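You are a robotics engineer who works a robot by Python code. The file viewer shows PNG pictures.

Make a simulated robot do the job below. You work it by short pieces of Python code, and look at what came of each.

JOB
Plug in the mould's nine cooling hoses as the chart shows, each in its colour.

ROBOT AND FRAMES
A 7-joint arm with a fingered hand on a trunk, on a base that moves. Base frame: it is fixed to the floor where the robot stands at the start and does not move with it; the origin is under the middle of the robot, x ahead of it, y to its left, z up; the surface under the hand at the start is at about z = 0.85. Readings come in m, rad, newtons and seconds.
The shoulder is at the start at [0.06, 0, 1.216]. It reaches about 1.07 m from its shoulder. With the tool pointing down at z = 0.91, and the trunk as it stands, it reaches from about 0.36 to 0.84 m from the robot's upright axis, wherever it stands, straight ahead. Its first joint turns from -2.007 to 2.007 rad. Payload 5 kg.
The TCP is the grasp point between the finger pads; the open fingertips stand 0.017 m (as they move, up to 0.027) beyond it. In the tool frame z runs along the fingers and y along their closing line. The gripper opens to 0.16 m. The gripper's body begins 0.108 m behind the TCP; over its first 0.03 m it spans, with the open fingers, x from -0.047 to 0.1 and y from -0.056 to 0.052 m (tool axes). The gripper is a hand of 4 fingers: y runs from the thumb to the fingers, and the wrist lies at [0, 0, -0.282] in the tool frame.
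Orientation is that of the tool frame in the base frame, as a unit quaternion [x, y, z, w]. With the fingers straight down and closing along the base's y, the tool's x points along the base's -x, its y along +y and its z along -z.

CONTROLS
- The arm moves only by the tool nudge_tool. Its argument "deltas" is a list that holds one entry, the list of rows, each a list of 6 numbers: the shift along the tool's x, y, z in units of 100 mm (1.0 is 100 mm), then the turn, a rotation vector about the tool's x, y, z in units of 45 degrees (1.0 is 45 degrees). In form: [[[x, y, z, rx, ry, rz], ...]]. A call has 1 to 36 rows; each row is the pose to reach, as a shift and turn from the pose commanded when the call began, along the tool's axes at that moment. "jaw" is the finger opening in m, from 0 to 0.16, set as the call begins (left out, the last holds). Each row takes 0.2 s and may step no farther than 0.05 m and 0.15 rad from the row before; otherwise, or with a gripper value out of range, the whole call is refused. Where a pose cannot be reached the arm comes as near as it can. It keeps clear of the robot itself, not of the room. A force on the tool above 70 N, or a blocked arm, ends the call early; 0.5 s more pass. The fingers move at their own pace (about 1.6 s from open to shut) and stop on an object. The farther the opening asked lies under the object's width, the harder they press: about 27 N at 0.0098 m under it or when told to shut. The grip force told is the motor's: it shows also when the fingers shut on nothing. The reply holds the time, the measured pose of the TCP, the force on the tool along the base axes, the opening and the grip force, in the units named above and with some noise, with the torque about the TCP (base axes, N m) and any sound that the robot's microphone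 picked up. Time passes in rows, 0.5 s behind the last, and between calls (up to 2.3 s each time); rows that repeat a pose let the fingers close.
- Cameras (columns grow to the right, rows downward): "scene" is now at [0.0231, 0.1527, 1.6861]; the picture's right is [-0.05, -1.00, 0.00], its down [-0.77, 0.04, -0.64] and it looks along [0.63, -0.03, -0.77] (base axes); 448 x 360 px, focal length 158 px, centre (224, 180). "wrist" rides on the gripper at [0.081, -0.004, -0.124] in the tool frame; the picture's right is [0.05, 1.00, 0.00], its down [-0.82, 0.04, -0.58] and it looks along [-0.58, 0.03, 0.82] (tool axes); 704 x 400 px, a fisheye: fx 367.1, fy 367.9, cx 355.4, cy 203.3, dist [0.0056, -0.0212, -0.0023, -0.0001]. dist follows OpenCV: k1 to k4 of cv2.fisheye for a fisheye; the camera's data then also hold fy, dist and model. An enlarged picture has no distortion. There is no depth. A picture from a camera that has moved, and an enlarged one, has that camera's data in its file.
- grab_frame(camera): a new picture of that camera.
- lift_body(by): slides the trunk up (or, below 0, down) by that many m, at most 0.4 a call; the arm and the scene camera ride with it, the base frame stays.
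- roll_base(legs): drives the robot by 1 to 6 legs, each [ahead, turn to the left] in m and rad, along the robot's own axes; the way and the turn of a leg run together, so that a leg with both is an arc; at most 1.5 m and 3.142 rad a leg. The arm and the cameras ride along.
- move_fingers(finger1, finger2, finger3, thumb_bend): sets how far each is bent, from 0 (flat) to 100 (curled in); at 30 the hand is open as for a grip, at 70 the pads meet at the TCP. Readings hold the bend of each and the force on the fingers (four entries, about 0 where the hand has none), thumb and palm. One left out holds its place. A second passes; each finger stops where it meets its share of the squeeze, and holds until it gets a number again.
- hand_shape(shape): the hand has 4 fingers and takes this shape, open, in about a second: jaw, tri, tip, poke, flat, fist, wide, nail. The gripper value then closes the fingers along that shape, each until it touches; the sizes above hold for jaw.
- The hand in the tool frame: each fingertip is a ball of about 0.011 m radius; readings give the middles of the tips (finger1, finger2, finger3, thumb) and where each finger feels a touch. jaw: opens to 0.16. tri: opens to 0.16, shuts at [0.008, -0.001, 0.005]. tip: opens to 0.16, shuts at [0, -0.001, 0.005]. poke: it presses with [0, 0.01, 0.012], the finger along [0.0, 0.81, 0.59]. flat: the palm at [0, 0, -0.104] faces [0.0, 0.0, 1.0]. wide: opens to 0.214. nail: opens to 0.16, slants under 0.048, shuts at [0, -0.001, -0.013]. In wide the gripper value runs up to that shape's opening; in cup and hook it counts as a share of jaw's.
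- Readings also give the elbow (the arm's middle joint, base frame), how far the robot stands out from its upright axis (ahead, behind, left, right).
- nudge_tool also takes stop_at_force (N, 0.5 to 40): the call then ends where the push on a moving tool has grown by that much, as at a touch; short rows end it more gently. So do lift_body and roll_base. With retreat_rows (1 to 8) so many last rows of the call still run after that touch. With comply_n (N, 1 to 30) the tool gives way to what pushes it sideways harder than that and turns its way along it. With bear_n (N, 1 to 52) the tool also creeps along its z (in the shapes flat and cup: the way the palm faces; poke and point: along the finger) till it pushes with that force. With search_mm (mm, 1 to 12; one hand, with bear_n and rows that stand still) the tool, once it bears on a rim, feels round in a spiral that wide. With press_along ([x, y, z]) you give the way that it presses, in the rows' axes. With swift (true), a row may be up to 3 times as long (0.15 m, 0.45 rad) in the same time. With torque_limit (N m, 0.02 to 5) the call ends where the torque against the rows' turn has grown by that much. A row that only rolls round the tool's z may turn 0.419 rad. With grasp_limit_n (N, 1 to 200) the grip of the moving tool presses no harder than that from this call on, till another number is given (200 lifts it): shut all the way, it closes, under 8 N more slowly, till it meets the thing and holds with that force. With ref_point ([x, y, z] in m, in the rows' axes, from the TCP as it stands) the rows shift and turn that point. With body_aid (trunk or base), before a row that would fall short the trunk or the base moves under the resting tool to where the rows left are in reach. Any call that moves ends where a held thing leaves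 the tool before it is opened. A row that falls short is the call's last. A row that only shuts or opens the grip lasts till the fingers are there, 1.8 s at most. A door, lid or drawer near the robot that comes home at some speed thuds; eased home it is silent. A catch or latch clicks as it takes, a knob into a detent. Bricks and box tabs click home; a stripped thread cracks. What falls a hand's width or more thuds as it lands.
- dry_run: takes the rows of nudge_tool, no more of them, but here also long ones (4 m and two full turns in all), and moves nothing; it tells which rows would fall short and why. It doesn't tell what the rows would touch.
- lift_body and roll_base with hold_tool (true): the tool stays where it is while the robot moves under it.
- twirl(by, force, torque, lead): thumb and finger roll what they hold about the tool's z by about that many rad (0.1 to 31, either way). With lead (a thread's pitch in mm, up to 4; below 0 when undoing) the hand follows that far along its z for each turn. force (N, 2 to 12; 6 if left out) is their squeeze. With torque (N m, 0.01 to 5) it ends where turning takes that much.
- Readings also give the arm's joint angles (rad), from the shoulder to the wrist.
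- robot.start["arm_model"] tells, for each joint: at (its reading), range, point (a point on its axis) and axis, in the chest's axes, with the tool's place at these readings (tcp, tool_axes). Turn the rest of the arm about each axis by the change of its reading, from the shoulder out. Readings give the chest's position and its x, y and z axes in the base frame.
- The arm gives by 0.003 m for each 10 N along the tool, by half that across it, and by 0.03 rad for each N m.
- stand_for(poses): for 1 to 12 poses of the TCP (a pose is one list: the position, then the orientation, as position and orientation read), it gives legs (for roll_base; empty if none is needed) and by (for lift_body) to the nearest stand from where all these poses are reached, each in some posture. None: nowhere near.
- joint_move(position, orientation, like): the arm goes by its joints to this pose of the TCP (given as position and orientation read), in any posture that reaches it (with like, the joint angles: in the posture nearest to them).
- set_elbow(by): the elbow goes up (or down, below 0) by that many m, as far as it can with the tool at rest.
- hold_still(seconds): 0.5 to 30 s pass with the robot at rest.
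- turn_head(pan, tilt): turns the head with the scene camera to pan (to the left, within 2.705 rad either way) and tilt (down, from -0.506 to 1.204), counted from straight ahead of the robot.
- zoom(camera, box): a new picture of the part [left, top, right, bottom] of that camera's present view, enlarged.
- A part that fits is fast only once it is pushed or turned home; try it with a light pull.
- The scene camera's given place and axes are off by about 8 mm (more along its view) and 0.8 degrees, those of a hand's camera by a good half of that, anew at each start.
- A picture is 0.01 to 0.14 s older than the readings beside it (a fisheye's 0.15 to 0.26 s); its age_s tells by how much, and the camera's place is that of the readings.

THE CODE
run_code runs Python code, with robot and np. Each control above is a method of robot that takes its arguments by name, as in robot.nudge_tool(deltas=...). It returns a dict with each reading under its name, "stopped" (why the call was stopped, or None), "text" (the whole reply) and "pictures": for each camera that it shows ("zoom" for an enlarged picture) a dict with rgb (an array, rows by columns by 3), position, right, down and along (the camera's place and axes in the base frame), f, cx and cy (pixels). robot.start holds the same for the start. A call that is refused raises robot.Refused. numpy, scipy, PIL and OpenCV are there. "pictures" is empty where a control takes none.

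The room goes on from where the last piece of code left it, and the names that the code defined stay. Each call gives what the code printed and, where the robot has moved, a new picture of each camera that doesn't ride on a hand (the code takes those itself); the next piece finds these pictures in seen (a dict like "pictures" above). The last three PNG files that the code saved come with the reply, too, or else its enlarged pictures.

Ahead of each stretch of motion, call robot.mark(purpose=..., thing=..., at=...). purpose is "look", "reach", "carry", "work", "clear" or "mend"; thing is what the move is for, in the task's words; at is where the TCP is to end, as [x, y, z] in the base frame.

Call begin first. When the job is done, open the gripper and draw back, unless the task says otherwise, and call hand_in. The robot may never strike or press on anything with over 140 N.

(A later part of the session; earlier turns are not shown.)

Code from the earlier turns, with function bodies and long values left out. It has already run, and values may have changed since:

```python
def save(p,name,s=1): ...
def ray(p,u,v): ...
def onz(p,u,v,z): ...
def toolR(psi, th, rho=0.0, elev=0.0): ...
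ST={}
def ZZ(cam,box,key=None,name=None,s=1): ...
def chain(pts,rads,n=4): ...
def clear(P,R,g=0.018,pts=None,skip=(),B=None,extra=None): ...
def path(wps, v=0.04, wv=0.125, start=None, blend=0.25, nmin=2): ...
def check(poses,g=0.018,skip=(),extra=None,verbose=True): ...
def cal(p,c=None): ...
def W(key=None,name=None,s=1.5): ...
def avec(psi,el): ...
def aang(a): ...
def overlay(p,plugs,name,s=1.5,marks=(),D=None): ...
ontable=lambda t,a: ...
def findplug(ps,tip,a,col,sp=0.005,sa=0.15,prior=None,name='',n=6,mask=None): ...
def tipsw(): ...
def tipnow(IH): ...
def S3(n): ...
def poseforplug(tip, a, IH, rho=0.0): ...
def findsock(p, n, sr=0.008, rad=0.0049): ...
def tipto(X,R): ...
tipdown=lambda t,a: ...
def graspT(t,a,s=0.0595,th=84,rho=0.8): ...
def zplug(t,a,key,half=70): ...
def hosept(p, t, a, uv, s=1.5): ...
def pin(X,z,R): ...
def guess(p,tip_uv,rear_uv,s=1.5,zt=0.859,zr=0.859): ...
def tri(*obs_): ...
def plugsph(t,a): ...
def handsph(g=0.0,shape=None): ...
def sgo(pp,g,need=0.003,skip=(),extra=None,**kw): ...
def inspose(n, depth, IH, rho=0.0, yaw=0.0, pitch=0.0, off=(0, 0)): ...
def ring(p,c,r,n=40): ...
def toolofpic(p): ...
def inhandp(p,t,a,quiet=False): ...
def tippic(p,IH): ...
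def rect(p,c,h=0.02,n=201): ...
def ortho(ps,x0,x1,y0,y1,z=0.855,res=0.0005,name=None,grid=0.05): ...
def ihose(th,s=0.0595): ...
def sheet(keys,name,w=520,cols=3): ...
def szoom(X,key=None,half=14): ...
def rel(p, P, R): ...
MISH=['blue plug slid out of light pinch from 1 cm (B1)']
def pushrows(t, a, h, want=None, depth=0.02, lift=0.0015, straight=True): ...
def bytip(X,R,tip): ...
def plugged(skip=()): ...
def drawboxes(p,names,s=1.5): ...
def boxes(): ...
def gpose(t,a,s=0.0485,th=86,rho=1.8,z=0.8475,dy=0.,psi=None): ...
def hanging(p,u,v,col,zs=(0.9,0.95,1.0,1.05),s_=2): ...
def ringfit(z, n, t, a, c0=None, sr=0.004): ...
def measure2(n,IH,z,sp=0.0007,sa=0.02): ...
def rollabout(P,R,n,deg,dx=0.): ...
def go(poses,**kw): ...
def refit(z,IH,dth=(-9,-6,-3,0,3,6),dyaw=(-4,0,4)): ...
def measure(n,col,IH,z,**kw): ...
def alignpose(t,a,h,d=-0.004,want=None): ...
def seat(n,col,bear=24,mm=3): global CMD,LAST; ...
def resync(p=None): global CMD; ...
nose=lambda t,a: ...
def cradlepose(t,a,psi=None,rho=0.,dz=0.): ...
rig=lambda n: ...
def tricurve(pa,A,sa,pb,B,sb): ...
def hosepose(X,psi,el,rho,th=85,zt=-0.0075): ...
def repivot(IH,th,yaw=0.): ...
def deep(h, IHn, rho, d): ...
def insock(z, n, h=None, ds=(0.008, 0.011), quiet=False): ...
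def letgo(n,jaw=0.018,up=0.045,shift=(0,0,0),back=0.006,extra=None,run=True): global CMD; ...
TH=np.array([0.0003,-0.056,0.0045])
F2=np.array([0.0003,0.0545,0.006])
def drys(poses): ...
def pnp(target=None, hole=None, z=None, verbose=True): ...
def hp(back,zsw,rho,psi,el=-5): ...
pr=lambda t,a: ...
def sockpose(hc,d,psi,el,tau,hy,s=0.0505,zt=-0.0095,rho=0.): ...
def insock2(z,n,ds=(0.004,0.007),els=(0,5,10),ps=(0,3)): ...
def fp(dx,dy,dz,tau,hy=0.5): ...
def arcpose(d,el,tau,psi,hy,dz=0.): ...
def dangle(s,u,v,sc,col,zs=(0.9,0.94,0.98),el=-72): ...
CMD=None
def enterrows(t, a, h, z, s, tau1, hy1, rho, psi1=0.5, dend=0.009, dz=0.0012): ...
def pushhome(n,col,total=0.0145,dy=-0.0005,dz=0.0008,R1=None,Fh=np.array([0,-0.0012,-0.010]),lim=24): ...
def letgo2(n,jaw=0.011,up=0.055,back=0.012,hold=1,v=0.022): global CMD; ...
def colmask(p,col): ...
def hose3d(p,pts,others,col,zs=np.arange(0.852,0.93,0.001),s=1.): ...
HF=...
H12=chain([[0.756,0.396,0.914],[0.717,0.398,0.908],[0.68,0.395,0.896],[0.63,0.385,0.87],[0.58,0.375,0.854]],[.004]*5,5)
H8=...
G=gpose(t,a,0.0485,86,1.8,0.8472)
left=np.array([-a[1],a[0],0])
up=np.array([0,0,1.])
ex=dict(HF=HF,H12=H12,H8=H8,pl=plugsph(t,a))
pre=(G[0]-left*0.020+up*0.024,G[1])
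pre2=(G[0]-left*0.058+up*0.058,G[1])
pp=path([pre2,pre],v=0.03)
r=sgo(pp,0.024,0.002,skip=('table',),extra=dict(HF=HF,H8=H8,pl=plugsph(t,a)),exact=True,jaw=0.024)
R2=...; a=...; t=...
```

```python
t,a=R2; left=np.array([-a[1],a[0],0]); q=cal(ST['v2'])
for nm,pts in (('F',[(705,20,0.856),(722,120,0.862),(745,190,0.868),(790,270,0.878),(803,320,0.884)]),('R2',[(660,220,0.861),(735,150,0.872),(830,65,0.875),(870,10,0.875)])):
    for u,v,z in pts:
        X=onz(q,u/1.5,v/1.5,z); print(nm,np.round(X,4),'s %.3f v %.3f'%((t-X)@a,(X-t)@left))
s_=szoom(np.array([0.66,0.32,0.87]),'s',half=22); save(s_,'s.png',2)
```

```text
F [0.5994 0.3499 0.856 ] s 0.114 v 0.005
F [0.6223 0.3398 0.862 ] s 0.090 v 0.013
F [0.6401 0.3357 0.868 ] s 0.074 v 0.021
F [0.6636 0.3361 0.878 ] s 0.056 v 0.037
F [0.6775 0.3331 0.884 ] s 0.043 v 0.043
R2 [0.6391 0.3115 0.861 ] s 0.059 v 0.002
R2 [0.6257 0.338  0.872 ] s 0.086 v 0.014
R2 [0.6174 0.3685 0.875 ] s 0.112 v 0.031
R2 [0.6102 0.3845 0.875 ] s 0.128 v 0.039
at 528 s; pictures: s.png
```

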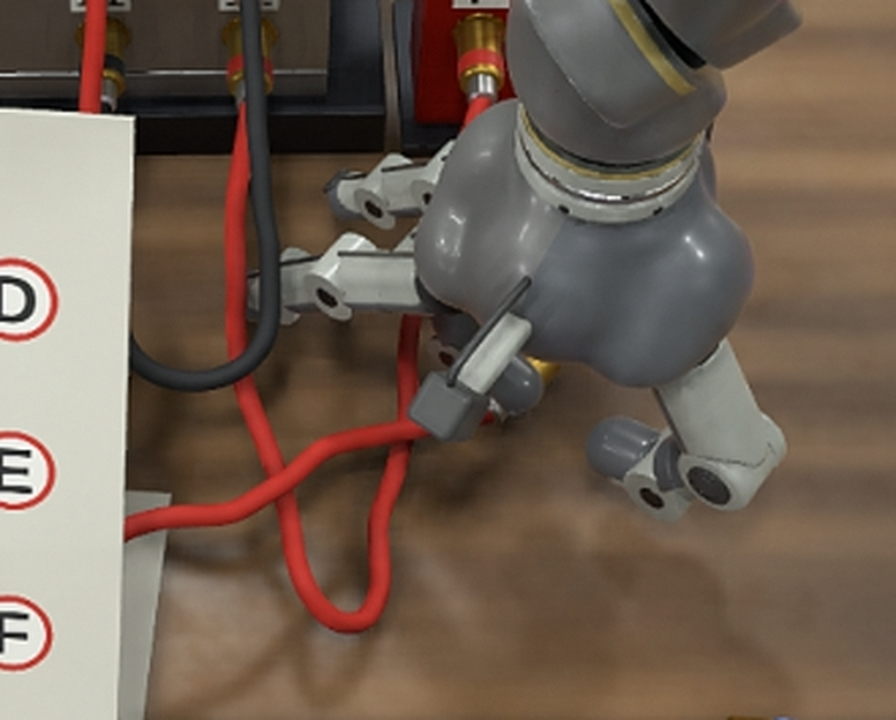

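```python
P0,R0=CMD; t,a=R2; left=np.array([-a[1],a[0],0]); Rr=toolR(-40.5,88,2.5)
X=t-a*0.045+left*0.0215; X[2]=0.864
D=avec(np.radians(-120),0)*0.062
A=bytip(X,Rr,F2); B=bytip(X+D,Rr,F2); print(A[0],P0)
robot.mark(purpose='mend',thing='rake the red plug clear of the 12-F loop',at=[float(x) for x in B[0]])
Pu=A[0]+[0,0,0.019]
r=go([((P0+Pu)/2,R0),(Pu,Rr)],exact=True,quiet=True)
pp=[(Pu,Rr)]*2+[((Pu+A[0])/2,Rr),A,A]+path([B],start=A,v=0.014)
r=go(pp,jaw=0.088,exact=True); tipsw(); W('v3','w.png',1.5)
```

```text
[0.6267 0.2756 0.8676] [0.625  0.2796 0.8712]
t 532.4 pos [0.5981, 0.2222, 0.8689] F [2.5, 3.3, 6.4] T [-0.24, 0.26, 0.03] gap 0.0886 gf 0.0 q [0.281, 0.681, 0.244, 2.018, -0.483, 0.499, -0.754] stopped None
  > touch: [-, [-0.0059, 0.0484, 0.0114], -, [0.0083, -0.0636, 0.0167]]
  > joints allow a turn about the tool's z of: [5.236, -2.618]
  err mm [2.4 0.3 1.3] deg 0.51
[[0.0304, 0.1247, -0.0149], [0.0008, 0.0553, 0.007], [-0.0304, 0.1262, -0.0168], [0.0006, -0.0554, 0.0046]] [0.1, 0.3, 0.0, 0.1, 6.5, 0.1] z [0.887, 0.8638, 0.8913, 0.8623]
at 532 s; pictures: scene, w.png
```

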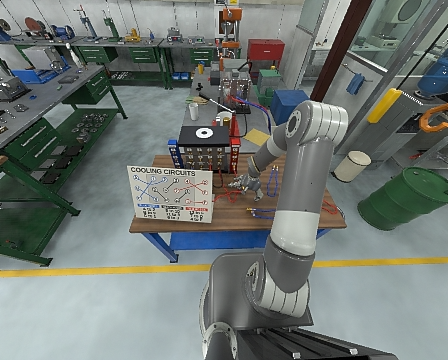

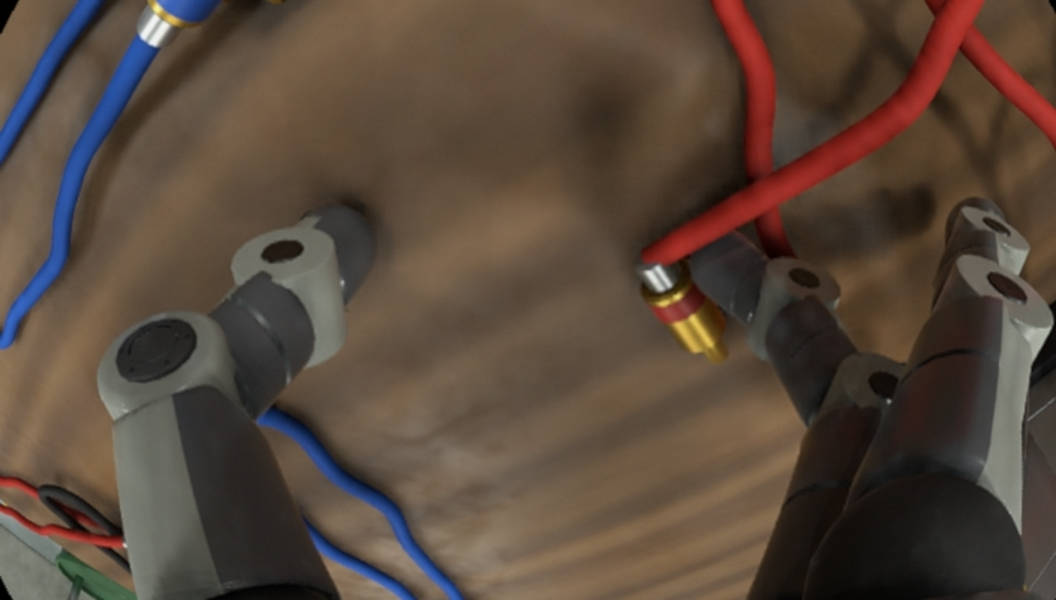

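```python
MISH.append('thumb tip touched the bench (6 N) while raking red plug')
w=ST['v3']; t,a=guess(w,(718,360),(653,263),1.5,0.858,0.862); zp=zplug(t,a,'v3z',60)
t,a=findplug([zp],t,a,'red',name='R2',sp=0.003); R2=(t,a); overlay(zp,[R2],'o.png',0.8)
q=cal(w)
for nm,pts in (('F',[(730,10,0.856),(760,90,0.86),(760,165,0.866),(778,240,0.874)]),('R2',[(655,255,0.864),(760,190,0.872),(890,115,0.875),(960,15,0.875)])):
    for u,v,z in pts:
        X=onz(q,u/1.5,v/1.5,z); print(nm,np.round(X,4))
print('f2',CMD[0]+CMD[1]@F2)
s_=szoom(np.array([0.64,0.29,0.87]),'s',half=26); save(s_,'s.png',2)
```

```text
len 0.05318007813897508
R2 tip [0.6733 0.2459 0.8576] psi -0.5 el 0.1 inl (87, 438)
F [0.5729 0.3013 0.856 ]
F [0.5941 0.297  0.86  ]
F [0.6095 0.2864 0.866 ]
F [0.6276 0.2804 0.874 ]
R2 [0.6177 0.2489 0.864 ]
R2 [0.6121 0.2824 0.872 ]
R2 [0.6116 0.3237 0.875 ]
R2 [0.5973 0.3574 0.875 ]
f2 [0.6312 0.2635 0.864 ]
at 532 s; pictures: o.png, s.png
```

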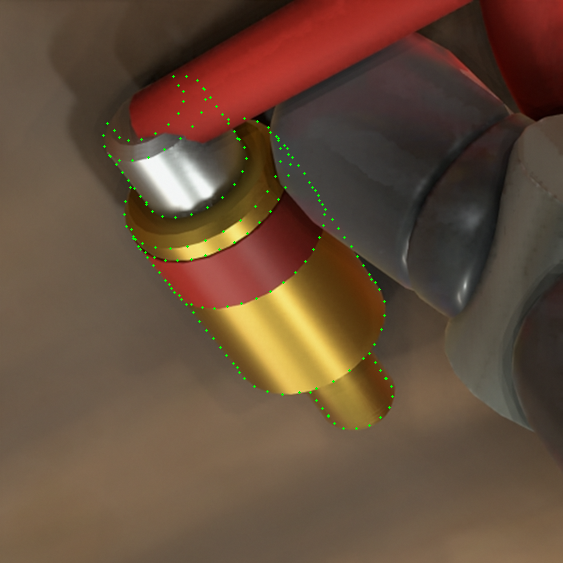

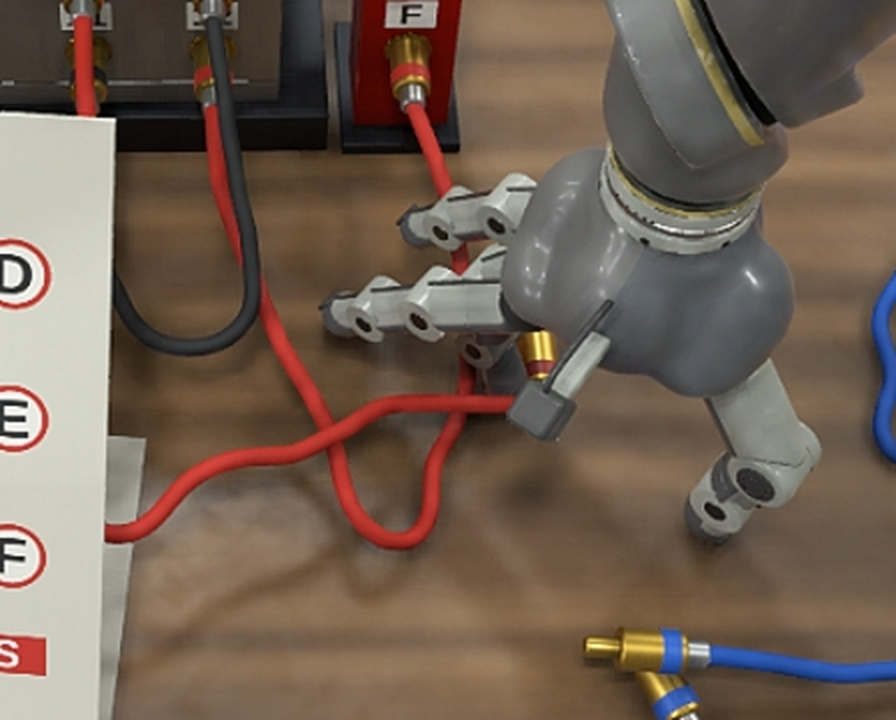

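```python
P0,R0=CMD; t,a=R2; J=t-a*0.052; Rr=toolR(-110,88,-5)
HF=chain([[0.756,0.301,0.914],[0.726,0.293,0.906],[0.69,0.284,0.893],[0.655,0.281,0.88],[0.6276,0.281,0.868],[0.594,0.297,0.856],[0.565,0.305,0.854]],[.004]*7,4)
f=lambda x,y,z=0.8645,R=Rr: bytip([x,y,z],R,F2)
A=f(J[0]+0.030,J[1]+0.0215)
pp=path([(P0+[0.002,0.002,0.045],R0),f(J[0]+0.028,J[1]+0.02,0.912,toolR(-80,88,0)),f(J[0]+0.030,J[1]+0.0215,0.895),A],v=0.025,wv=0.14,start=CMD,blend=0.15)
pp+=path([f(J[0]+0.033,J[1]+0.0),f(J[0]+0.030,J[1]-0.018),f(J[0]+0.023,J[1]-0.031)],start=A,v=0.012,blend=0.15)
robot.mark(purpose='mend',thing='straighten the red plug to its hose',at=[float(x) for x in pp[-1][0]])
o=check(pp,0.088,skip=('table',),extra=dict(plugged(),HF=HF,H8=H8)); drys(pp)
print([np.round(P+R@TH,3).tolist() for P,R in pp[-8::3]])
if all(c[0]>0.004 for c in o if c[1][1]!='HF'):
    r=go(pp,exact=True); tipsw(); W('v4','w.png',1.5)
```

```text
21 rows; ik err 0.0001 q [ 0.05  0.71  0.    1.9  -0.2   0.73  0.13] 
  clear: [(-0.0057, ('f1', 'HF'), 13), (-0.0026, ('f3', 'HF'), 0), (0.0002, ('f2', 'HF'), 13), (0.0077, ('f1', 'pF'), 9), (0.0253, ('f3', 'pF'), 3), (0.0269, ('th', 'HF'), 13)]
dry: every row is in reach
[[0.548, 0.306, 0.876], [0.55, 0.283, 0.876], [0.543, 0.257, 0.876]]
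t 537.1 pos [0.5929, 0.2322, 0.8753] F [-0.3, 0.4, -0.1] T [0.04, 0.0, 0.01] gap 0.0895 gf 0.0 q [0.038, 0.707, -0.007, 1.901, -0.194, 0.728, 0.126] stopped None
  > joints allow a turn about the tool's z of: [4.363, -3.665]
  err mm [-0.8 -1.5  0.1] deg 0.13
[[0.0304, 0.1247, -0.0149], [0.0008, 0.0553, 0.007], [-0.0302, 0.1246, -0.0147], [0.0002, -0.057, 0.0036]] [0.1, 0.0, 0.0, 0.0, 0.1, 0.1] z [0.8784, 0.8636, 0.8803, 0.8766]
at 537 s; pictures: scene, w.png
```

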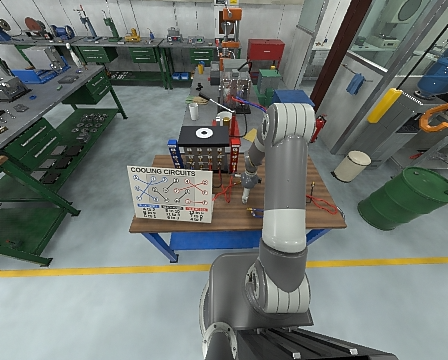

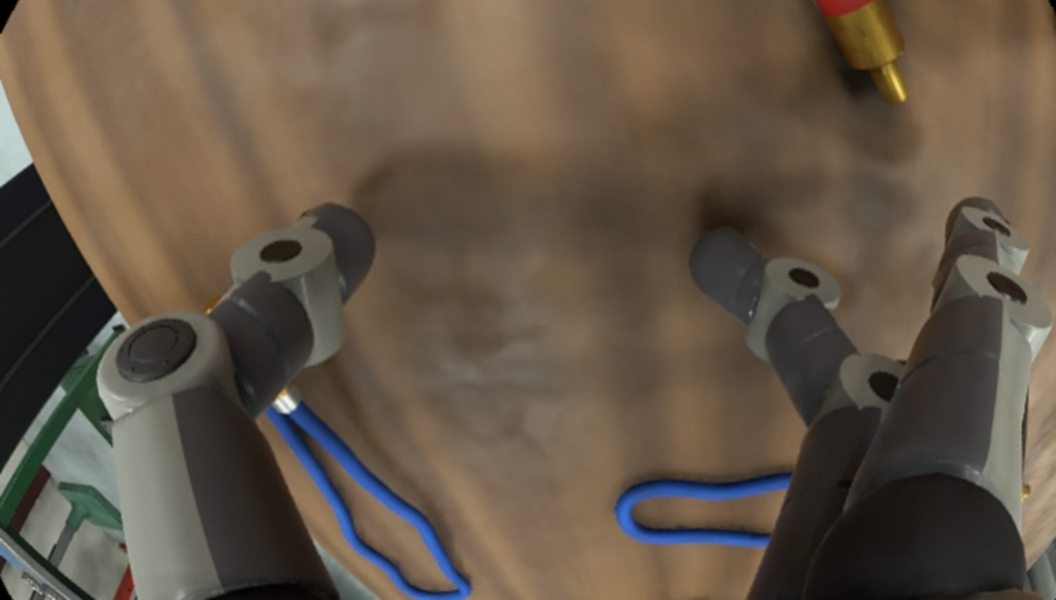

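```python
s_=szoom(np.array([0.66,0.32,0.87]),'s',half=26); save(s_,'s.png',2)
w=ST['v4']; t,a=guess(w,(897,100),(845,5),1.5,0.859,0.859); print(t,np.degrees(aang(a)))
z=szoom(t-a*0.025,'sz',half=9); save(z,'z.png',1.5)
```

```text
len 0.03110048810505599
[0.7021 0.254  0.859 ] [-63.2804   0.    ]
at 537 s; pictures: s.png, z.png
```

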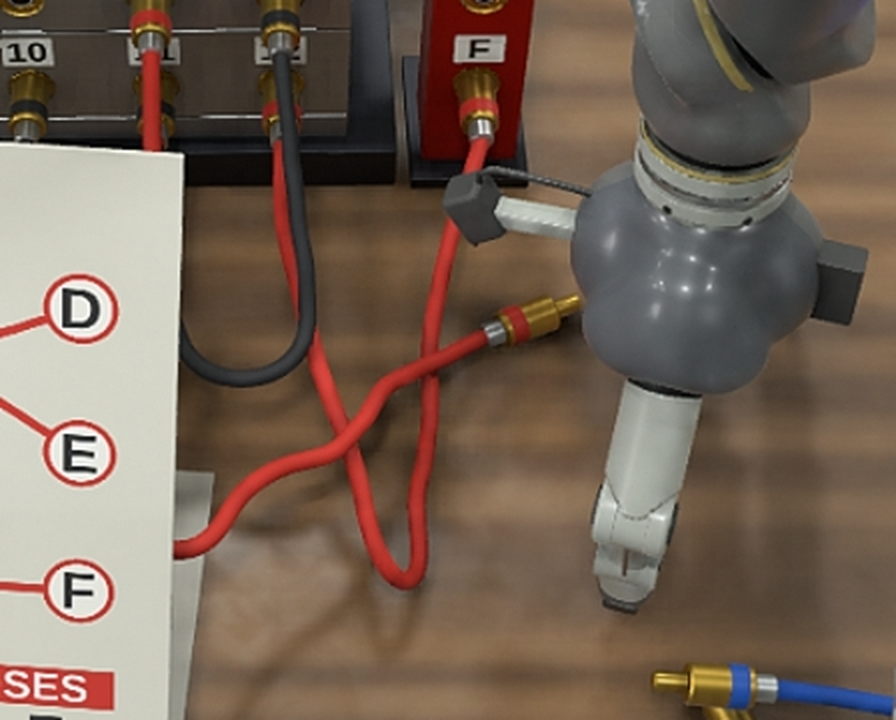

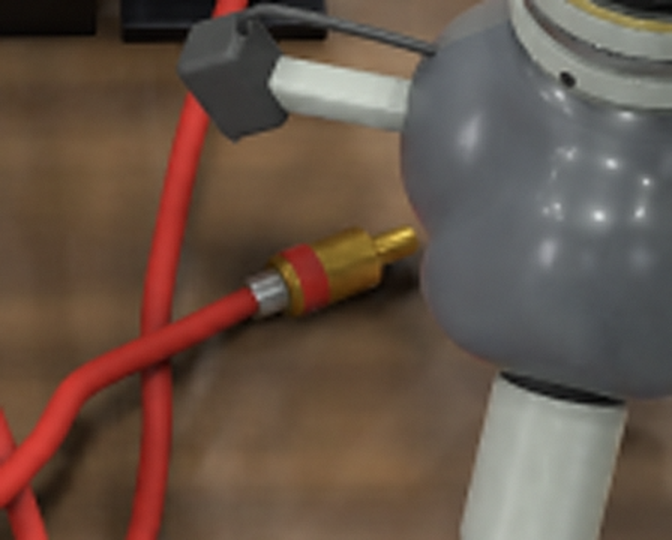

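```python
zw=ZZ('wrist',[500,0,640,90],'v4z')
t,a=findplug([ST['sz'],zw],[0.70,0.255,0.856],avec(np.radians(-68),np.radians(-8)),'red',name='R2',sp=0.004); R2=(t,a)
overlay(ST['sz'],[R2],'o.png',1.2)
w=ST['v4']; Pp,Rp=toolofpic(w); q=cal(w)
for nm,(u,v) in dict(f2k=(803,277),f2k2=(884,385),thk=(283,251),thk2=(157,345)).items():
    o,d=ray(q,u/1.5,v/1.5); o=Rp.T@(o-Pp); d=Rp.T@d; print(nm,np.round(o+d*(0.012-o[0])/d[0],4))
q=cal(ST['s'])
for nm,pts in (('F',[(478,145,0.913),(450,230,0.905),(434,320,0.893),(429,400,0.88),(420,500,0.862),(405,583,0.854)]),('R2',[(485,338,0.868),(430,365,0.885),(385,388,0.89),(345,440,0.885),(260,478,0.87)]),('12',[(278,150,0.913),(290,260,0.905),(318,350,0.89),(345,440,0.875),(370,540,0.856)])):
    print(nm,[np.round(onz(q,u/2,v/2,z),3).tolist() for u,v,z in pts])
print({k:(np.round(v[0],3),np.round(v[2],3)) for k,v in boxes().items() if 'post' in k.lower() or 'foot' in k.lower() or 'base' in k.lower()})
```

```text
R2 tip [0.7031 0.2542 0.8578] psi -66.0 el -0.5 inl (188, 2706)
f2k [ 0.012   0.0662 -0.0177]
f2k2 [ 0.012   0.0692 -0.057 ]
thk [ 0.012  -0.061  -0.0173]
thk2 [ 0.012  -0.076  -0.0543]
F [[0.755, 0.302, 0.913], [0.709, 0.318, 0.905], [0.666, 0.327, 0.893], [0.63, 0.331, 0.88], [0.589, 0.337, 0.862], [0.551, 0.345, 0.854]]
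R2 [[0.674, 0.301, 0.868], [0.646, 0.33, 0.885], [0.63, 0.351, 0.89], [0.606, 0.37, 0.885], [0.597, 0.408, 0.87]]
12 [[0.753, 0.397, 0.913], [0.692, 0.393, 0.905], [0.652, 0.381, 0.89], [0.613, 0.369, 0.875], [0.572, 0.359, 0.856]]
{'mbase': (array([0.87 , 0.486, 0.863]), array([0.085, 0.147, 0.013])), 'postR': (array([0.819, 0.301, 0.974]), array([0.023, 0.024, 0.124])), 'postL': (array([0.82 , 0.67 , 0.974]), array([0.023, 0.024, 0.124]))}
at 537 s; pictures: o.png
```

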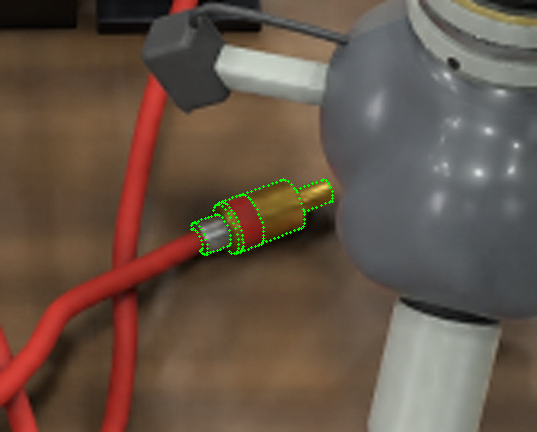

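```python
_hs0=handsph
def handsph(g=0.0,shape=None):
    H=_hs0(g)
    if g>0.06:
        d=(g-0.088)/2
        H['f2']=chain([[0,.0553+d,.007],[0,.0662+d*.85,-.0177],[0,.0692+d*.45,-.057],[0,.04,-.108]],[.0105,.012,.014,.014])
        H['th']=chain([[0,-.057-d,.0036],[0,-.062-d*.85,-.0173],[0,-.077-d*.45,-.0543],[0,-.04,-.108]],[.0125,.014,.016,.016])
    return H
HF=chain([[0.756,0.301,0.914],[0.709,0.318,0.905],[0.666,0.327,0.89],[0.63,0.331,0.876],[0.589,0.337,0.86],[0.551,0.345,0.854]],[.004]*6,5)
H12=chain([[0.756,0.396,0.914],[0.692,0.393,0.905],[0.652,0.381,0.89],[0.613,0.369,0.872],[0.572,0.359,0.856]],[.004]*5,5)
HR=chain([[0.68,0.303,0.860],[0.655,0.33,0.885],[0.63,0.351,0.888],[0.606,0.37,0.882],[0.597,0.408,0.87]],[.004]*5,4)
FOOT=np.array([[x,y,0.852,0.004] for x in(0.79,0.80,0.82,0.84) for y in(0.275,0.285,0.3,0.32)])
t,a=R2; left=np.array([-a[1],a[0],0]); ex=dict(plugged(),HF=HF,H12=H12,H8=H8,HR=HR,foot=FOOT); B=boxes()
for s in (0.03,0.04):
    X=t-a*s+left*0.022; X[2]=0.8645; out=[]
    for psi in range(-135,-89,5):
        for th in (70,80,90,100,110,120,130):
            for rho in (-12,-8,-4,0):
                P,R=bytip(X,toolR(psi,th,rho),F2); c=[x for x in clear(P,R,0.088,B=B,extra=ex) if not(x[1]=='f2' and x[2]=='table')]
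                out.append((c[0][0],psi,th,rho,c[:3]))
    out.sort(key=lambda o:-o[0]); print(s,X)
    for o in out[:5]: print(o)
```

```text
0.03 [0.711  0.2905 0.8645]
(0.0006, -105, 130, 0, [(0.0006, 'th', 'HF'), (0.0007, 'f3', 'table'), (0.0035, 'th', 'table')])
(0.0004, -90, 90, -4, [(0.0004, 'f2', 'pF'), (0.0009, 'f1', 'HF'), (0.0025, 'f1', 'pF')])
(0.0002, -90, 90, 0, [(0.0002, 'f1', 'HF'), (0.0033, 'f1', 'pF'), (0.0036, 'f2', 'pF')])
(0.0, -105, 120, -4, [(0.0, 'f1', 'pF'), (0.0019, 'f1', 'postR'), (0.0021, 'th', 'HF')])
(-0.0009, -100, 80, 0, [(-0.0009, 'f2', 'HF'), (-0.0003, 'f2', 'pF'), (0.0011, 'f1', 'postR')])
0.04 [0.7069 0.2997 0.8645]
(0.0012, -90, 100, 0, [(0.0012, 'f1', 'HF'), (0.0039, 'f2', 'HF'), (0.0041, 'f1', 'pF')])
(0.0007, -90, 100, -8, [(0.0007, 'f1', 'HF'), (0.0007, 'f2', 'pF'), (0.0024, 'f1', 'pF')])
(0.0004, -90, 100, -4, [(0.0004, 'f1', 'HF'), (0.0031, 'f2', 'HF'), (0.0033, 'f1', 'pF')])
(-0.0008, -100, 90, 0, [(-0.0008, 'f2', 'HF'), (0.001, 'th', 'HF'), (0.0023, 'f1', 'HF')])
(-0.0014, -100, 90, -4, [(-0.0014, 'f2', 'HF'), (0.0017, 'f2', 'pF'), (0.0024, 'f1', 'HF')])
at 537 s; pictures: none, as the robot has not moved
```

```python
F1=np.array([0.030,0.124,-0.015]); t,a=R2; left=np.array([-a[1],a[0],0]); Rr=toolR(-104,90,-18)
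X=t-a*0.035+left*0.024; X[2]=0.863
A=bytip(X,Rr,F1); D=avec(np.radians(-168),0)
P0,R0=CMD
pp=path([(P0+[0,0.005,0.022],R0),bytip(X+[-0.002,-0.012,0.03],Rr,F1),A],v=0.025,start=CMD,blend=0.15)
n1=len(pp); pp+=path([bytip(X+D*0.038,Rr,F1)],start=A,v=0.011)
robot.mark(purpose='mend',thing='draw the red plug away from F',at=[float(x) for x in pp[-1][0]])
check(pp[2:n1],0.02,extra=dict(ex,pl=plugsph(t,a)))
o=check(pp[n1:],0.02,extra=ex); drys(pp)
if o[0][0]>-0.001:
    r=go(pp,exact=True,jaw=0.022); tipsw(); W('v5','w.png',1.5); s_=szoom(np.array([0.66,0.30,0.87]),'s',half=20); save(s_,'s.png',2)
```

```text
4 rows; ik err 0.0001 q [ 0.03  0.79  0.08  1.73 -0.25  1.08 -0.04] 
  clear: [(0.0024, ('f1', 'table'), 3), (0.0024, ('f3', 'table'), 3), (0.0047, ('f1', 'HF'), 3), (0.0051, ('f1', 'pl'), 3), (0.007, ('f3', 'pl'), 3), (0.0144, ('f1', 'HR'), 3)]
5 rows; ik err 0.0002 q [ 0.05  0.73  0.08  1.86 -0.23  1.   -0.02] 
  clear: [(0.0002, ('f1', 'HR'), 2), (0.0024, ('f1', 'table'), 0), (0.0024, ('f3', 'table'), 0), (0.0064, ('f1', 'HF'), 0), (0.0307, ('f2', 'table'), 0), (0.0337, ('f2', 'HF'), 0)]
dry: every row is in reach
t 539.8 pos [0.547, 0.2867, 0.887] F [-0.1, 0.2, 0.2] T [0.01, 0.02, 0.02] gap 0.0208 gf 0.0 q [0.037, 0.726, 0.07, 1.866, -0.22, 0.991, -0.026] stopped None
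  > joints allow a turn about the tool's z of: [4.712, -3.491]
  err mm [-0.4 -1.9 -0.1] deg 0.40
[[0.0309, 0.1243, -0.0138], [-0.0003, 0.0212, -0.012], [-0.0297, 0.1208, -0.0113], [-0.0003, -0.0242, -0.0139]] [0.1, 0.0, 0.0, 0.1, 0.1, 0.0] z [0.8621, 0.892, 0.8611, 0.9076]
at 540 s; pictures: scene, w.png, s.png
```

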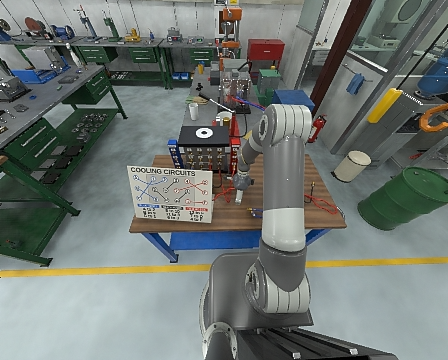

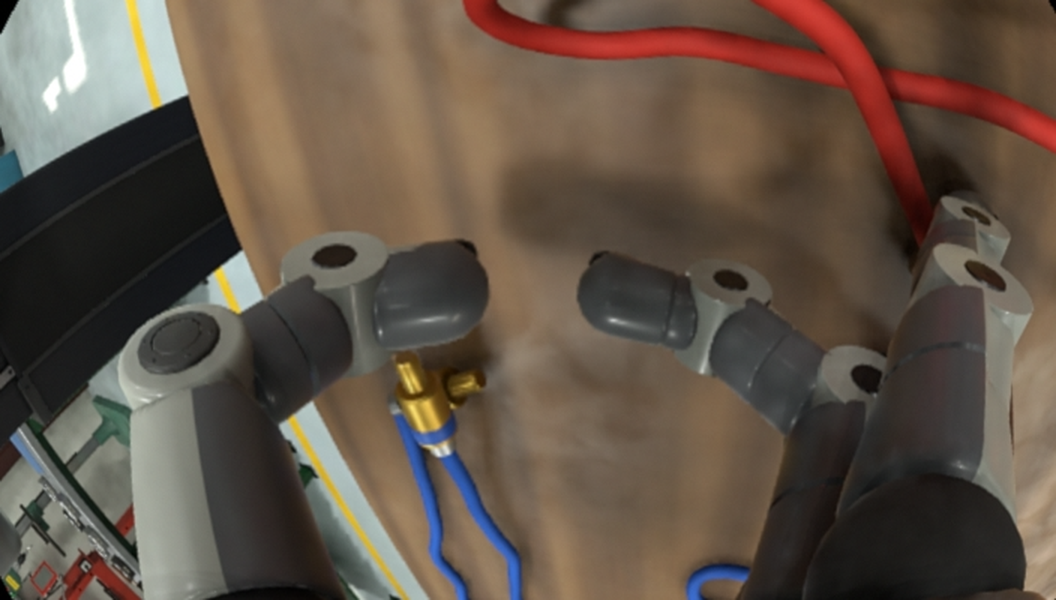

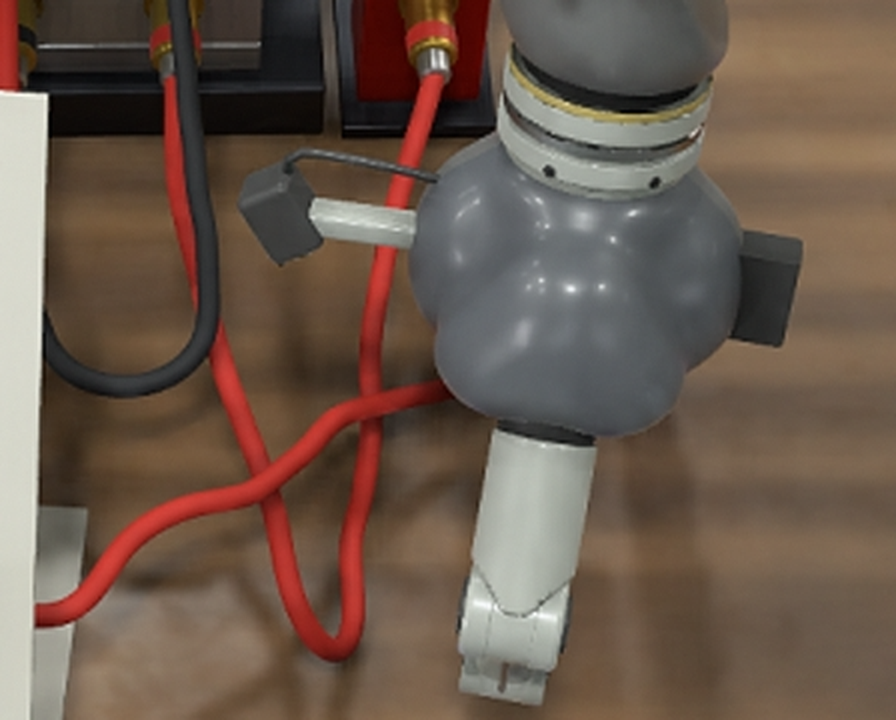

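```python
X2=X+D*0.038+avec(np.radians(-162),0)*0.030+[0,0,0.0008]
robot.mark(purpose='mend',thing='draw the red plug away from F',at=[float(x) for x in bytip(X2,Rr,F1)[0]])
Bq=bytip(X2,Rr,F1); pp=path([Bq],start=CMD,v=0.011)
r=go(pp,exact=True,quiet=True)
Rv=toolR(-104,86,1.8); Pv=np.array([0.622,0.28,0.905])
robot.mark(purpose='reach',thing='free plug of the red hose from 7',at=[float(x) for x in Pv])
pp=path([bytip(X2+[0.014,-0.004,0.004],Rr,F1),bytip(X2+[0.04,-0.015,0.035],toolR(-104,88,-10),F1),(Pv,Rv)],start=CMD,v=0.022,blend=0.15)
r=sgo(pp,0.02,0.0,extra=dict(HF=HF,foot=FOOT),exact=True); W('v6','w.png',1.5); s_=szoom(np.array([0.66,0.30,0.87]),'s',half=20); save(s_,'s.png',2)
```

```text
7 rows; ik err 0.0001 q [-0.12  0.65 -0.04  1.91 -0.26  0.68  0.24] 
  clear: [(0.0061, ('f1', 'table'), 0), (0.0061, ('f3', 'table'), 0), (0.0084, ('f1', 'pF'), 6), (0.0095, ('f1', 'HF'), 6), (0.0342, ('f2', 'table'), 0), (0.0367, ('f1', 'postR'), 6)]
t 543.3 pos [0.6232, 0.2799, 0.9044] F [-0.1, 0.0, -1.0] T [-0.01, 0.02, -0.02] gap 0.0227 gf 0.0 q [-0.126, 0.648, -0.049, 1.906, -0.267, 0.679, 0.237] stopped None
  > joints allow a turn about the tool's z of: [4.189, -3.84]
  err mm [ 1.2 -0.1 -0.6] deg 0.38
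at 543 s; pictures: scene, w.png, s.png
```

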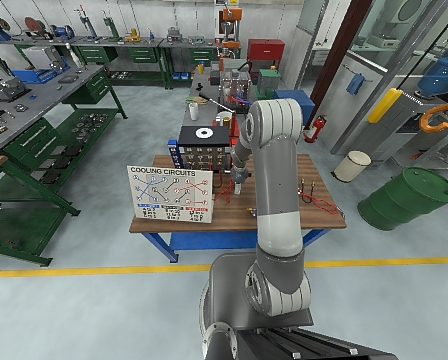

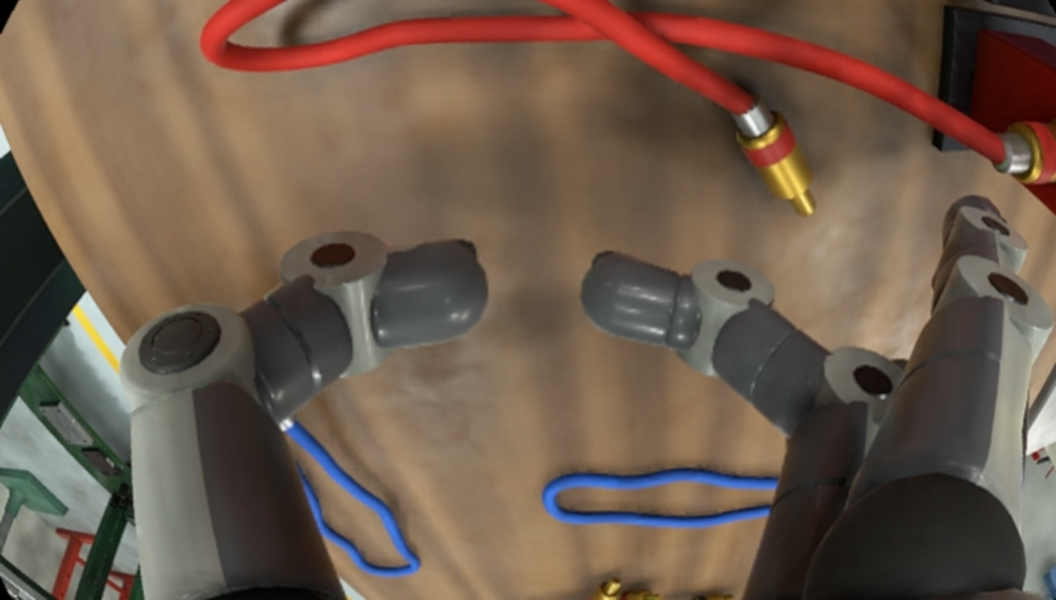

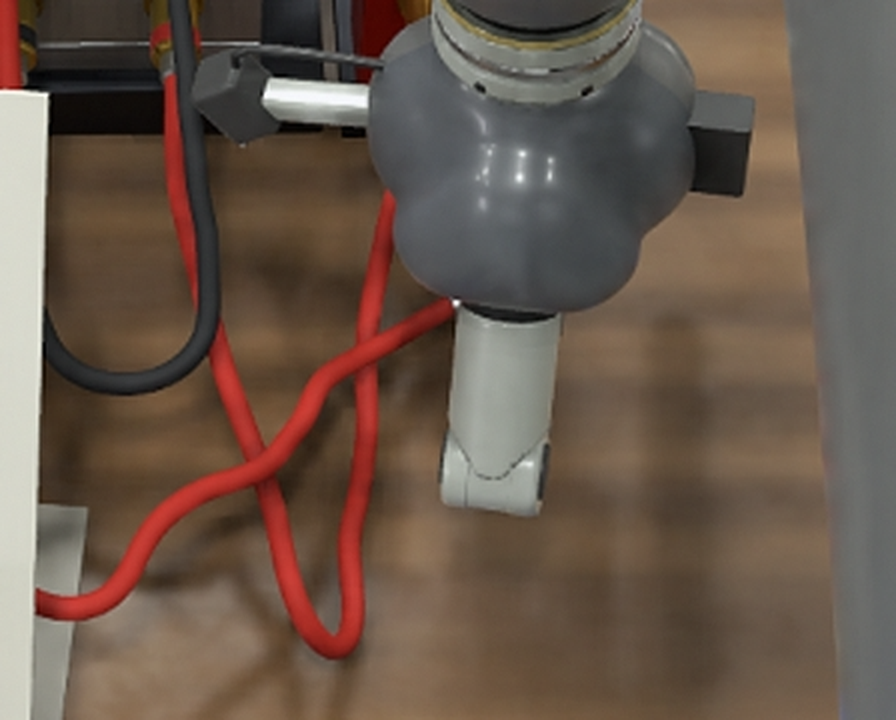

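```python
zp=zplug(*R2,'v6z',60); t,a=findplug([zp],*R2,'red',prior=ontable,name='R2',sp=0.004); R2=(t,a); left=np.array([-a[1],a[0],0])
print('F'); hose3d(ST['v6'],[(990,148),(930,105),(860,72),(780,47),(700,32),(540,28),(440,30),(350,47),(260,60)],[ST['s']],'red',zs=np.arange(0.852,0.93,0.001),s=1.5)
print('R2'); hose3d(ST['v6'],[(735,98),(690,72),(650,47),(610,20)],[ST['s']],'red',zs=np.arange(0.852,0.91,0.001),s=1.5)
ex=dict(plugged(),HF=HF,H12=H12,H8=H8,HR=HR,foot=FOOT,pl=plugsph(t,a))
for s in (0.010,0.016,0.022):
    X=t-a*s+left*0.0215; X[2]=0.8635; out=[]
    for g in (0.036,0.046):
      for psi in range(-130,-99,4):
        for th in (75,85,95,105,115):
            for rho in (-3,0,3):
                P,R=bytip(X,toolR(psi,th,rho),np.array([0,g/2+0.010,-0.012])); c=[x for x in clear(P,R,g,B=B,extra=ex) if not(x[2]=='table' and x[0]>0) and not (x[2]=='pl' and x[0]>0.001)]
                out.append((c[0][0],g,psi,th,rho,c[:3]))
    out.sort(key=lambda o:-o[0]); print(s,X)
    for o in out[:4]: print(o)
```

```text
R2 tip [0.7217 0.2548 0.8598] psi -59.4 el 0.5 inl (100, 905)
F
(990, 148) [0.8245 0.2708 0.852 ] score -4.0 [0.852]
(930, 105) [0.7814 0.2917 0.852 ] score -4.0 [0.852]
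(860, 72) [0.7204 0.3185 0.889 ] score 1.5 [0.889]
(780, 47) [0.7014 0.3223 0.874 ] score 4.0 [0.874]
(700, 32) [0.6787 0.327  0.868 ] score 4.0 [0.868]
(540, 28) [0.6332 0.3412 0.903 ] score 4.0 [0.903]
(440, 30) [0.6036 0.337  0.852 ] score 4.0 [0.852]
(350, 47) [0.5772 0.3405 0.86  ] score 3.2 [0.86]
(260, 60) [0.5482 0.3462 0.862 ] score 4.0 [0.862]
R2
(735, 98) [0.6934 0.3001 0.855 ] score 4.0 [0.855]
(690, 72) [0.6635 0.3282 0.909 ] score 4.0 [0.909]
(650, 47) [0.662  0.3258 0.875 ] score 4.0 [0.875]
(610, 20) [0.6514 0.3359 0.88  ] score 4.0 [0.88]
0.01 [0.7351 0.2743 0.8635]
(-0.0049, 0.046, -110, 115, 3, [(-0.0049, 'th', 'HR'), (-0.0023, 'f1', 'postR'), (-0.0022, 'f3', 'table')])
(-0.0062, 0.036, -106, 115, 3, [(-0.0062, 'f1', 'postR'), (-0.0023, 'th', 'HR'), (-0.002, 'f3', 'table')])
(-0.0064, 0.036, -110, 115, 3, [(-0.0064, 'th', 'HR'), (-0.002, 'f3', 'table'), (-0.0008, 'f1', 'postR')])
(-0.007, 0.036, -110, 115, 0, [(-0.007, 'f3', 'table'), (-0.005, 'th', 'HR'), (-0.0, 'f1', 'postR')])
0.016 [0.732  0.2795 0.8635]
(-0.0065, 0.036, -130, 85, 0, [(-0.0065, 'f1', 'postR'), (-0.0059, 'th', 'HF'), (-0.0057, 'th', 'HR')])
(-0.007, 0.046, -110, 115, 0, [(-0.007, 'f3', 'table'), (-0.0065, 'f1', 'postR'), (-0.0062, 'th', 'HR')])
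(-0.0072, 0.046, -110, 115, 3, [(-0.0072, 'f1', 'postR'), (-0.0053, 'th', 'HR'), (-0.0022, 'f3', 'table')])
(-0.0075, 0.036, -130, 85, 3, [(-0.0075, 'cam', 'p8'), (-0.0075, 'f1', 'postR'), (-0.0058, 'th', 'HR')])
0.022 [0.729  0.2847 0.8635]
(-0.0067, 0.046, -130, 95, -3, [(-0.0067, 'th', 'HR'), (-0.0017, 'th', 'HF'), (-0.0015, 'f1', 'postR')])
(-0.0069, 0.036, -130, 95, -3, [(-0.0069, 'th', 'HR'), (-0.0062, 'th', 'HF'), (-0.0023, 'f1', 'postR')])
(-0.0074, 0.046, -114, 115, 3, [(-0.0074, 'f1', 'postR'), (-0.0073, 'th', 'HR'), (-0.0049, 'th', 'HF')])
(-0.0075, 0.046, -130, 85, -3, [(-0.0075, 'f1', 'postR'), (-0.0063, 'cam', 'p8'), (-0.0062, 'f1', 'pF')])
at 543 s; pictures: 917_zoom.png
```

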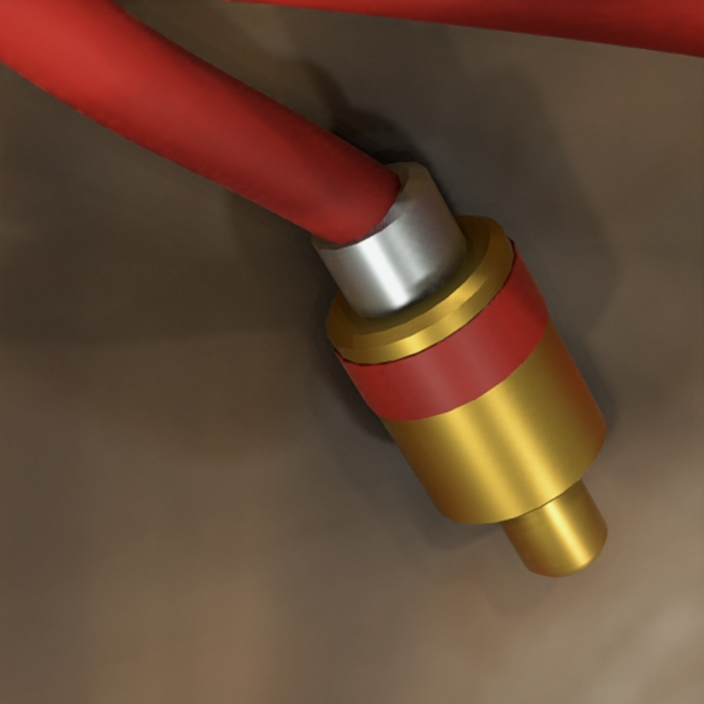

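```python
HR=chain([[0.693,0.302,0.861],[0.662,0.326,0.882],[0.635,0.35,0.888],[0.61,0.37,0.882],[0.597,0.408,0.87]],[.004]*5,4)
HF=chain([[0.756,0.301,0.914],[0.715,0.318,0.902],[0.675,0.328,0.882],[0.63,0.333,0.866],[0.589,0.338,0.856],[0.548,0.346,0.854]],[.004]*6,5)
ex=dict(plugged(),HF=HF,H12=H12,H8=H8,HR=HR,foot=FOOT,pl=plugsph(t,a))
out=[]
for s in (0.022,0.026):
  for psi in (-270,-265,-260,-255,-250):
    for th in (90,83,76):
        P,R=gpose(t,a,s,th,2.5,0.8485,psi=psi); c=[x for x in clear(P,R,0.032,B=B,extra=ex) if x[2]!='table']; ct=[x for x in clear(P,R,0.032,B=B) if x[2]=='table']
        out.append((s,psi,th,c[:3],ct[:2]))
for o in out: print(o)
```

```text
(0.022, -270, 90, [(-0.003, 'th', 'postR'), (0.0018, 'th', 'pF'), (0.0046, 'th', 'pl')], [(-0.0009, 'th', 'table'), (0.002, 'f2', 'table')])
(0.022, -270, 83, [(-0.0009, 'th', 'postR'), (0.0046, 'th', 'pl'), (0.0047, 'f2', 'pl')], [(-0.001, 'th', 'table'), (0.0019, 'f2', 'table')])
(0.022, -270, 76, [(0.0023, 'th', 'postR'), (0.0045, 'th', 'pl'), (0.0046, 'f2', 'pl')], [(-0.0013, 'th', 'table'), (0.0006, 'f1', 'table')])
(0.022, -265, 90, [(-0.0038, 'th', 'pF'), (-0.0031, 'th', 'postR'), (0.0047, 'th', 'pl')], [(-0.0009, 'th', 'table'), (0.002, 'f2', 'table')])
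(0.022, -265, 83, [(-0.0034, 'th', 'postR'), (0.0028, 'th', 'pF'), (0.0046, 'th', 'pl')], [(-0.001, 'th', 'table'), (0.0019, 'f2', 'table')])
(0.022, -265, 76, [(-0.0021, 'th', 'postR'), (0.0046, 'th', 'pl'), (0.0059, 'f2', 'pl')], [(-0.0013, 'th', 'table'), (0.0006, 'f1', 'table')])
(0.022, -260, 90, [(-0.0094, 'th', 'pF'), (-0.0023, 'th', 'postR'), (0.0044, 'th', 'HF')], [(-0.0009, 'th', 'table'), (0.002, 'f2', 'table')])
(0.022, -260, 83, [(-0.0032, 'th', 'postR'), (-0.0029, 'th', 'pF'), (0.0047, 'th', 'pl')], [(-0.001, 'th', 'table'), (0.0019, 'f2', 'table')])
(0.022, -260, 76, [(-0.004, 'th', 'postR'), (0.0035, 'th', 'pF'), (0.0047, 'th', 'pl')], [(-0.0013, 'th', 'table'), (0.0006, 'f1', 'table')])
(0.022, -255, 90, [(-0.0151, 'th', 'pF'), (-0.0009, 'th', 'postR'), (0.0002, 'th', 'HF')], [(-0.0009, 'th', 'table'), (0.002, 'f2', 'table')])
(0.022, -255, 83, [(-0.0084, 'th', 'pF'), (-0.0022, 'th', 'postR'), (0.0048, 'th', 'pl')], [(-0.001, 'th', 'table'), (0.0019, 'f2', 'table')])
(0.022, -255, 76, [(-0.0035, 'th', 'postR'), (-0.0022, 'th', 'pF'), (0.0048, 'th', 'pl')], [(-0.0013, 'th', 'table'), (0.0006, 'f1', 'table')])
(0.022, -250, 90, [(-0.0206, 'th', 'pF'), (-0.0036, 'th', 'HF'), (0.001, 'th', 'postR')], [(-0.0009, 'th', 'table'), (0.002, 'f2', 'table')])
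(0.022, -250, 83, [(-0.0141, 'th', 'pF'), (-0.0007, 'th', 'postR'), (0.0012, 'th', 'HF')], [(-0.001, 'th', 'table'), (0.0019, 'f2', 'table')])
(0.022, -250, 76, [(-0.0078, 'th', 'pF'), (-0.0024, 'th', 'postR'), (0.0049, 'th', 'pl')], [(-0.0013, 'th', 'table'), (0.0006, 'f1', 'table')])
(0.026, -270, 90, [(-0.0018, 'th', 'pF'), (-0.0014, 'th', 'postR'), (0.0029, 'th', 'pl')], [(-0.0009, 'th', 'table'), (0.002, 'f2', 'table')])
(0.026, -270, 83, [(-0.0006, 'th', 'postR'), (0.0029, 'th', 'pl'), (0.0049, 'th', 'pF')], [(-0.001, 'th', 'table'), (0.0019, 'f2', 'table')])
(0.026, -270, 76, [(0.0017, 'th', 'postR'), (0.0028, 'th', 'pl'), (0.005, 'f2', 'pl')], [(-0.0013, 'th', 'table'), (0.0006, 'f1', 'table')])
(0.026, -265, 90, [(-0.0075, 'th', 'pF'), (-0.0011, 'th', 'postR'), (0.0033, 'th', 'pl')], [(-0.0009, 'th', 'table'), (0.002, 'f2', 'table')])
(0.026, -265, 83, [(-0.0015, 'th', 'postR'), (-0.0007, 'th', 'pF'), (0.0033, 'th', 'pl')], [(-0.001, 'th', 'table'), (0.0019, 'f2', 'table')])
(0.026, -265, 76, [(-0.0015, 'th', 'postR'), (0.0033, 'th', 'pl'), (0.0059, 'f2', 'pl')], [(-0.0013, 'th', 'table'), (0.0006, 'f1', 'table')])
(0.026, -260, 90, [(-0.0131, 'th', 'pF'), (-0.0002, 'th', 'postR'), (0.0007, 'th', 'HF')], [(-0.0009, 'th', 'table'), (0.002, 'f2', 'table')])
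(0.026, -260, 83, [(-0.0064, 'th', 'pF'), (-0.0011, 'th', 'postR'), (0.0037, 'th', 'pl')], [(-0.001, 'th', 'table'), (0.0019, 'f2', 'table')])
(0.026, -260, 76, [(-0.002, 'th', 'postR'), (0.0003, 'th', 'pF'), (0.0037, 'th', 'pl')], [(-0.0013, 'th', 'table'), (0.0006, 'f1', 'table')])
(0.026, -255, 90, [(-0.0187, 'th', 'pF'), (-0.0032, 'th', 'HF'), (0.0012, 'th', 'postR')], [(-0.0009, 'th', 'table'), (0.002, 'f2', 'table')])
(0.026, -255, 83, [(-0.0121, 'th', 'pF'), (-0.0002, 'th', 'postR'), (0.0017, 'th', 'HF')], [(-0.001, 'th', 'table'), (0.0019, 'f2', 'table')])
(0.026, -255, 76, [(-0.0054, 'th', 'pF'), (-0.0014, 'th', 'postR'), (0.0041, 'th', 'pl')], [(-0.0013, 'th', 'table'), (0.0006, 'f1', 'table')])
(0.026, -250, 90, [(-0.0229, 'th', 'pF'), (-0.0064, 'th', 'HF'), (0.0031, 'th', 'postR')], [(-0.0009, 'th', 'table'), (0.002, 'f2', 'table')])
(0.026, -250, 83, [(-0.0177, 'th', 'pF'), (-0.0023, 'th', 'HF'), (0.0013, 'th', 'postR')], [(-0.001, 'th', 'table'), (0.0019, 'f2', 'table')])
(0.026, -250, 76, [(-0.0112, 'th', 'pF'), (-0.0004, 'th', 'postR'), (0.003, 'th', 'HF')], [(-0.0013, 'th', 'table'), (0.0006, 'f1', 'table')])
at 543 s; pictures: none, as the robot has not moved
```

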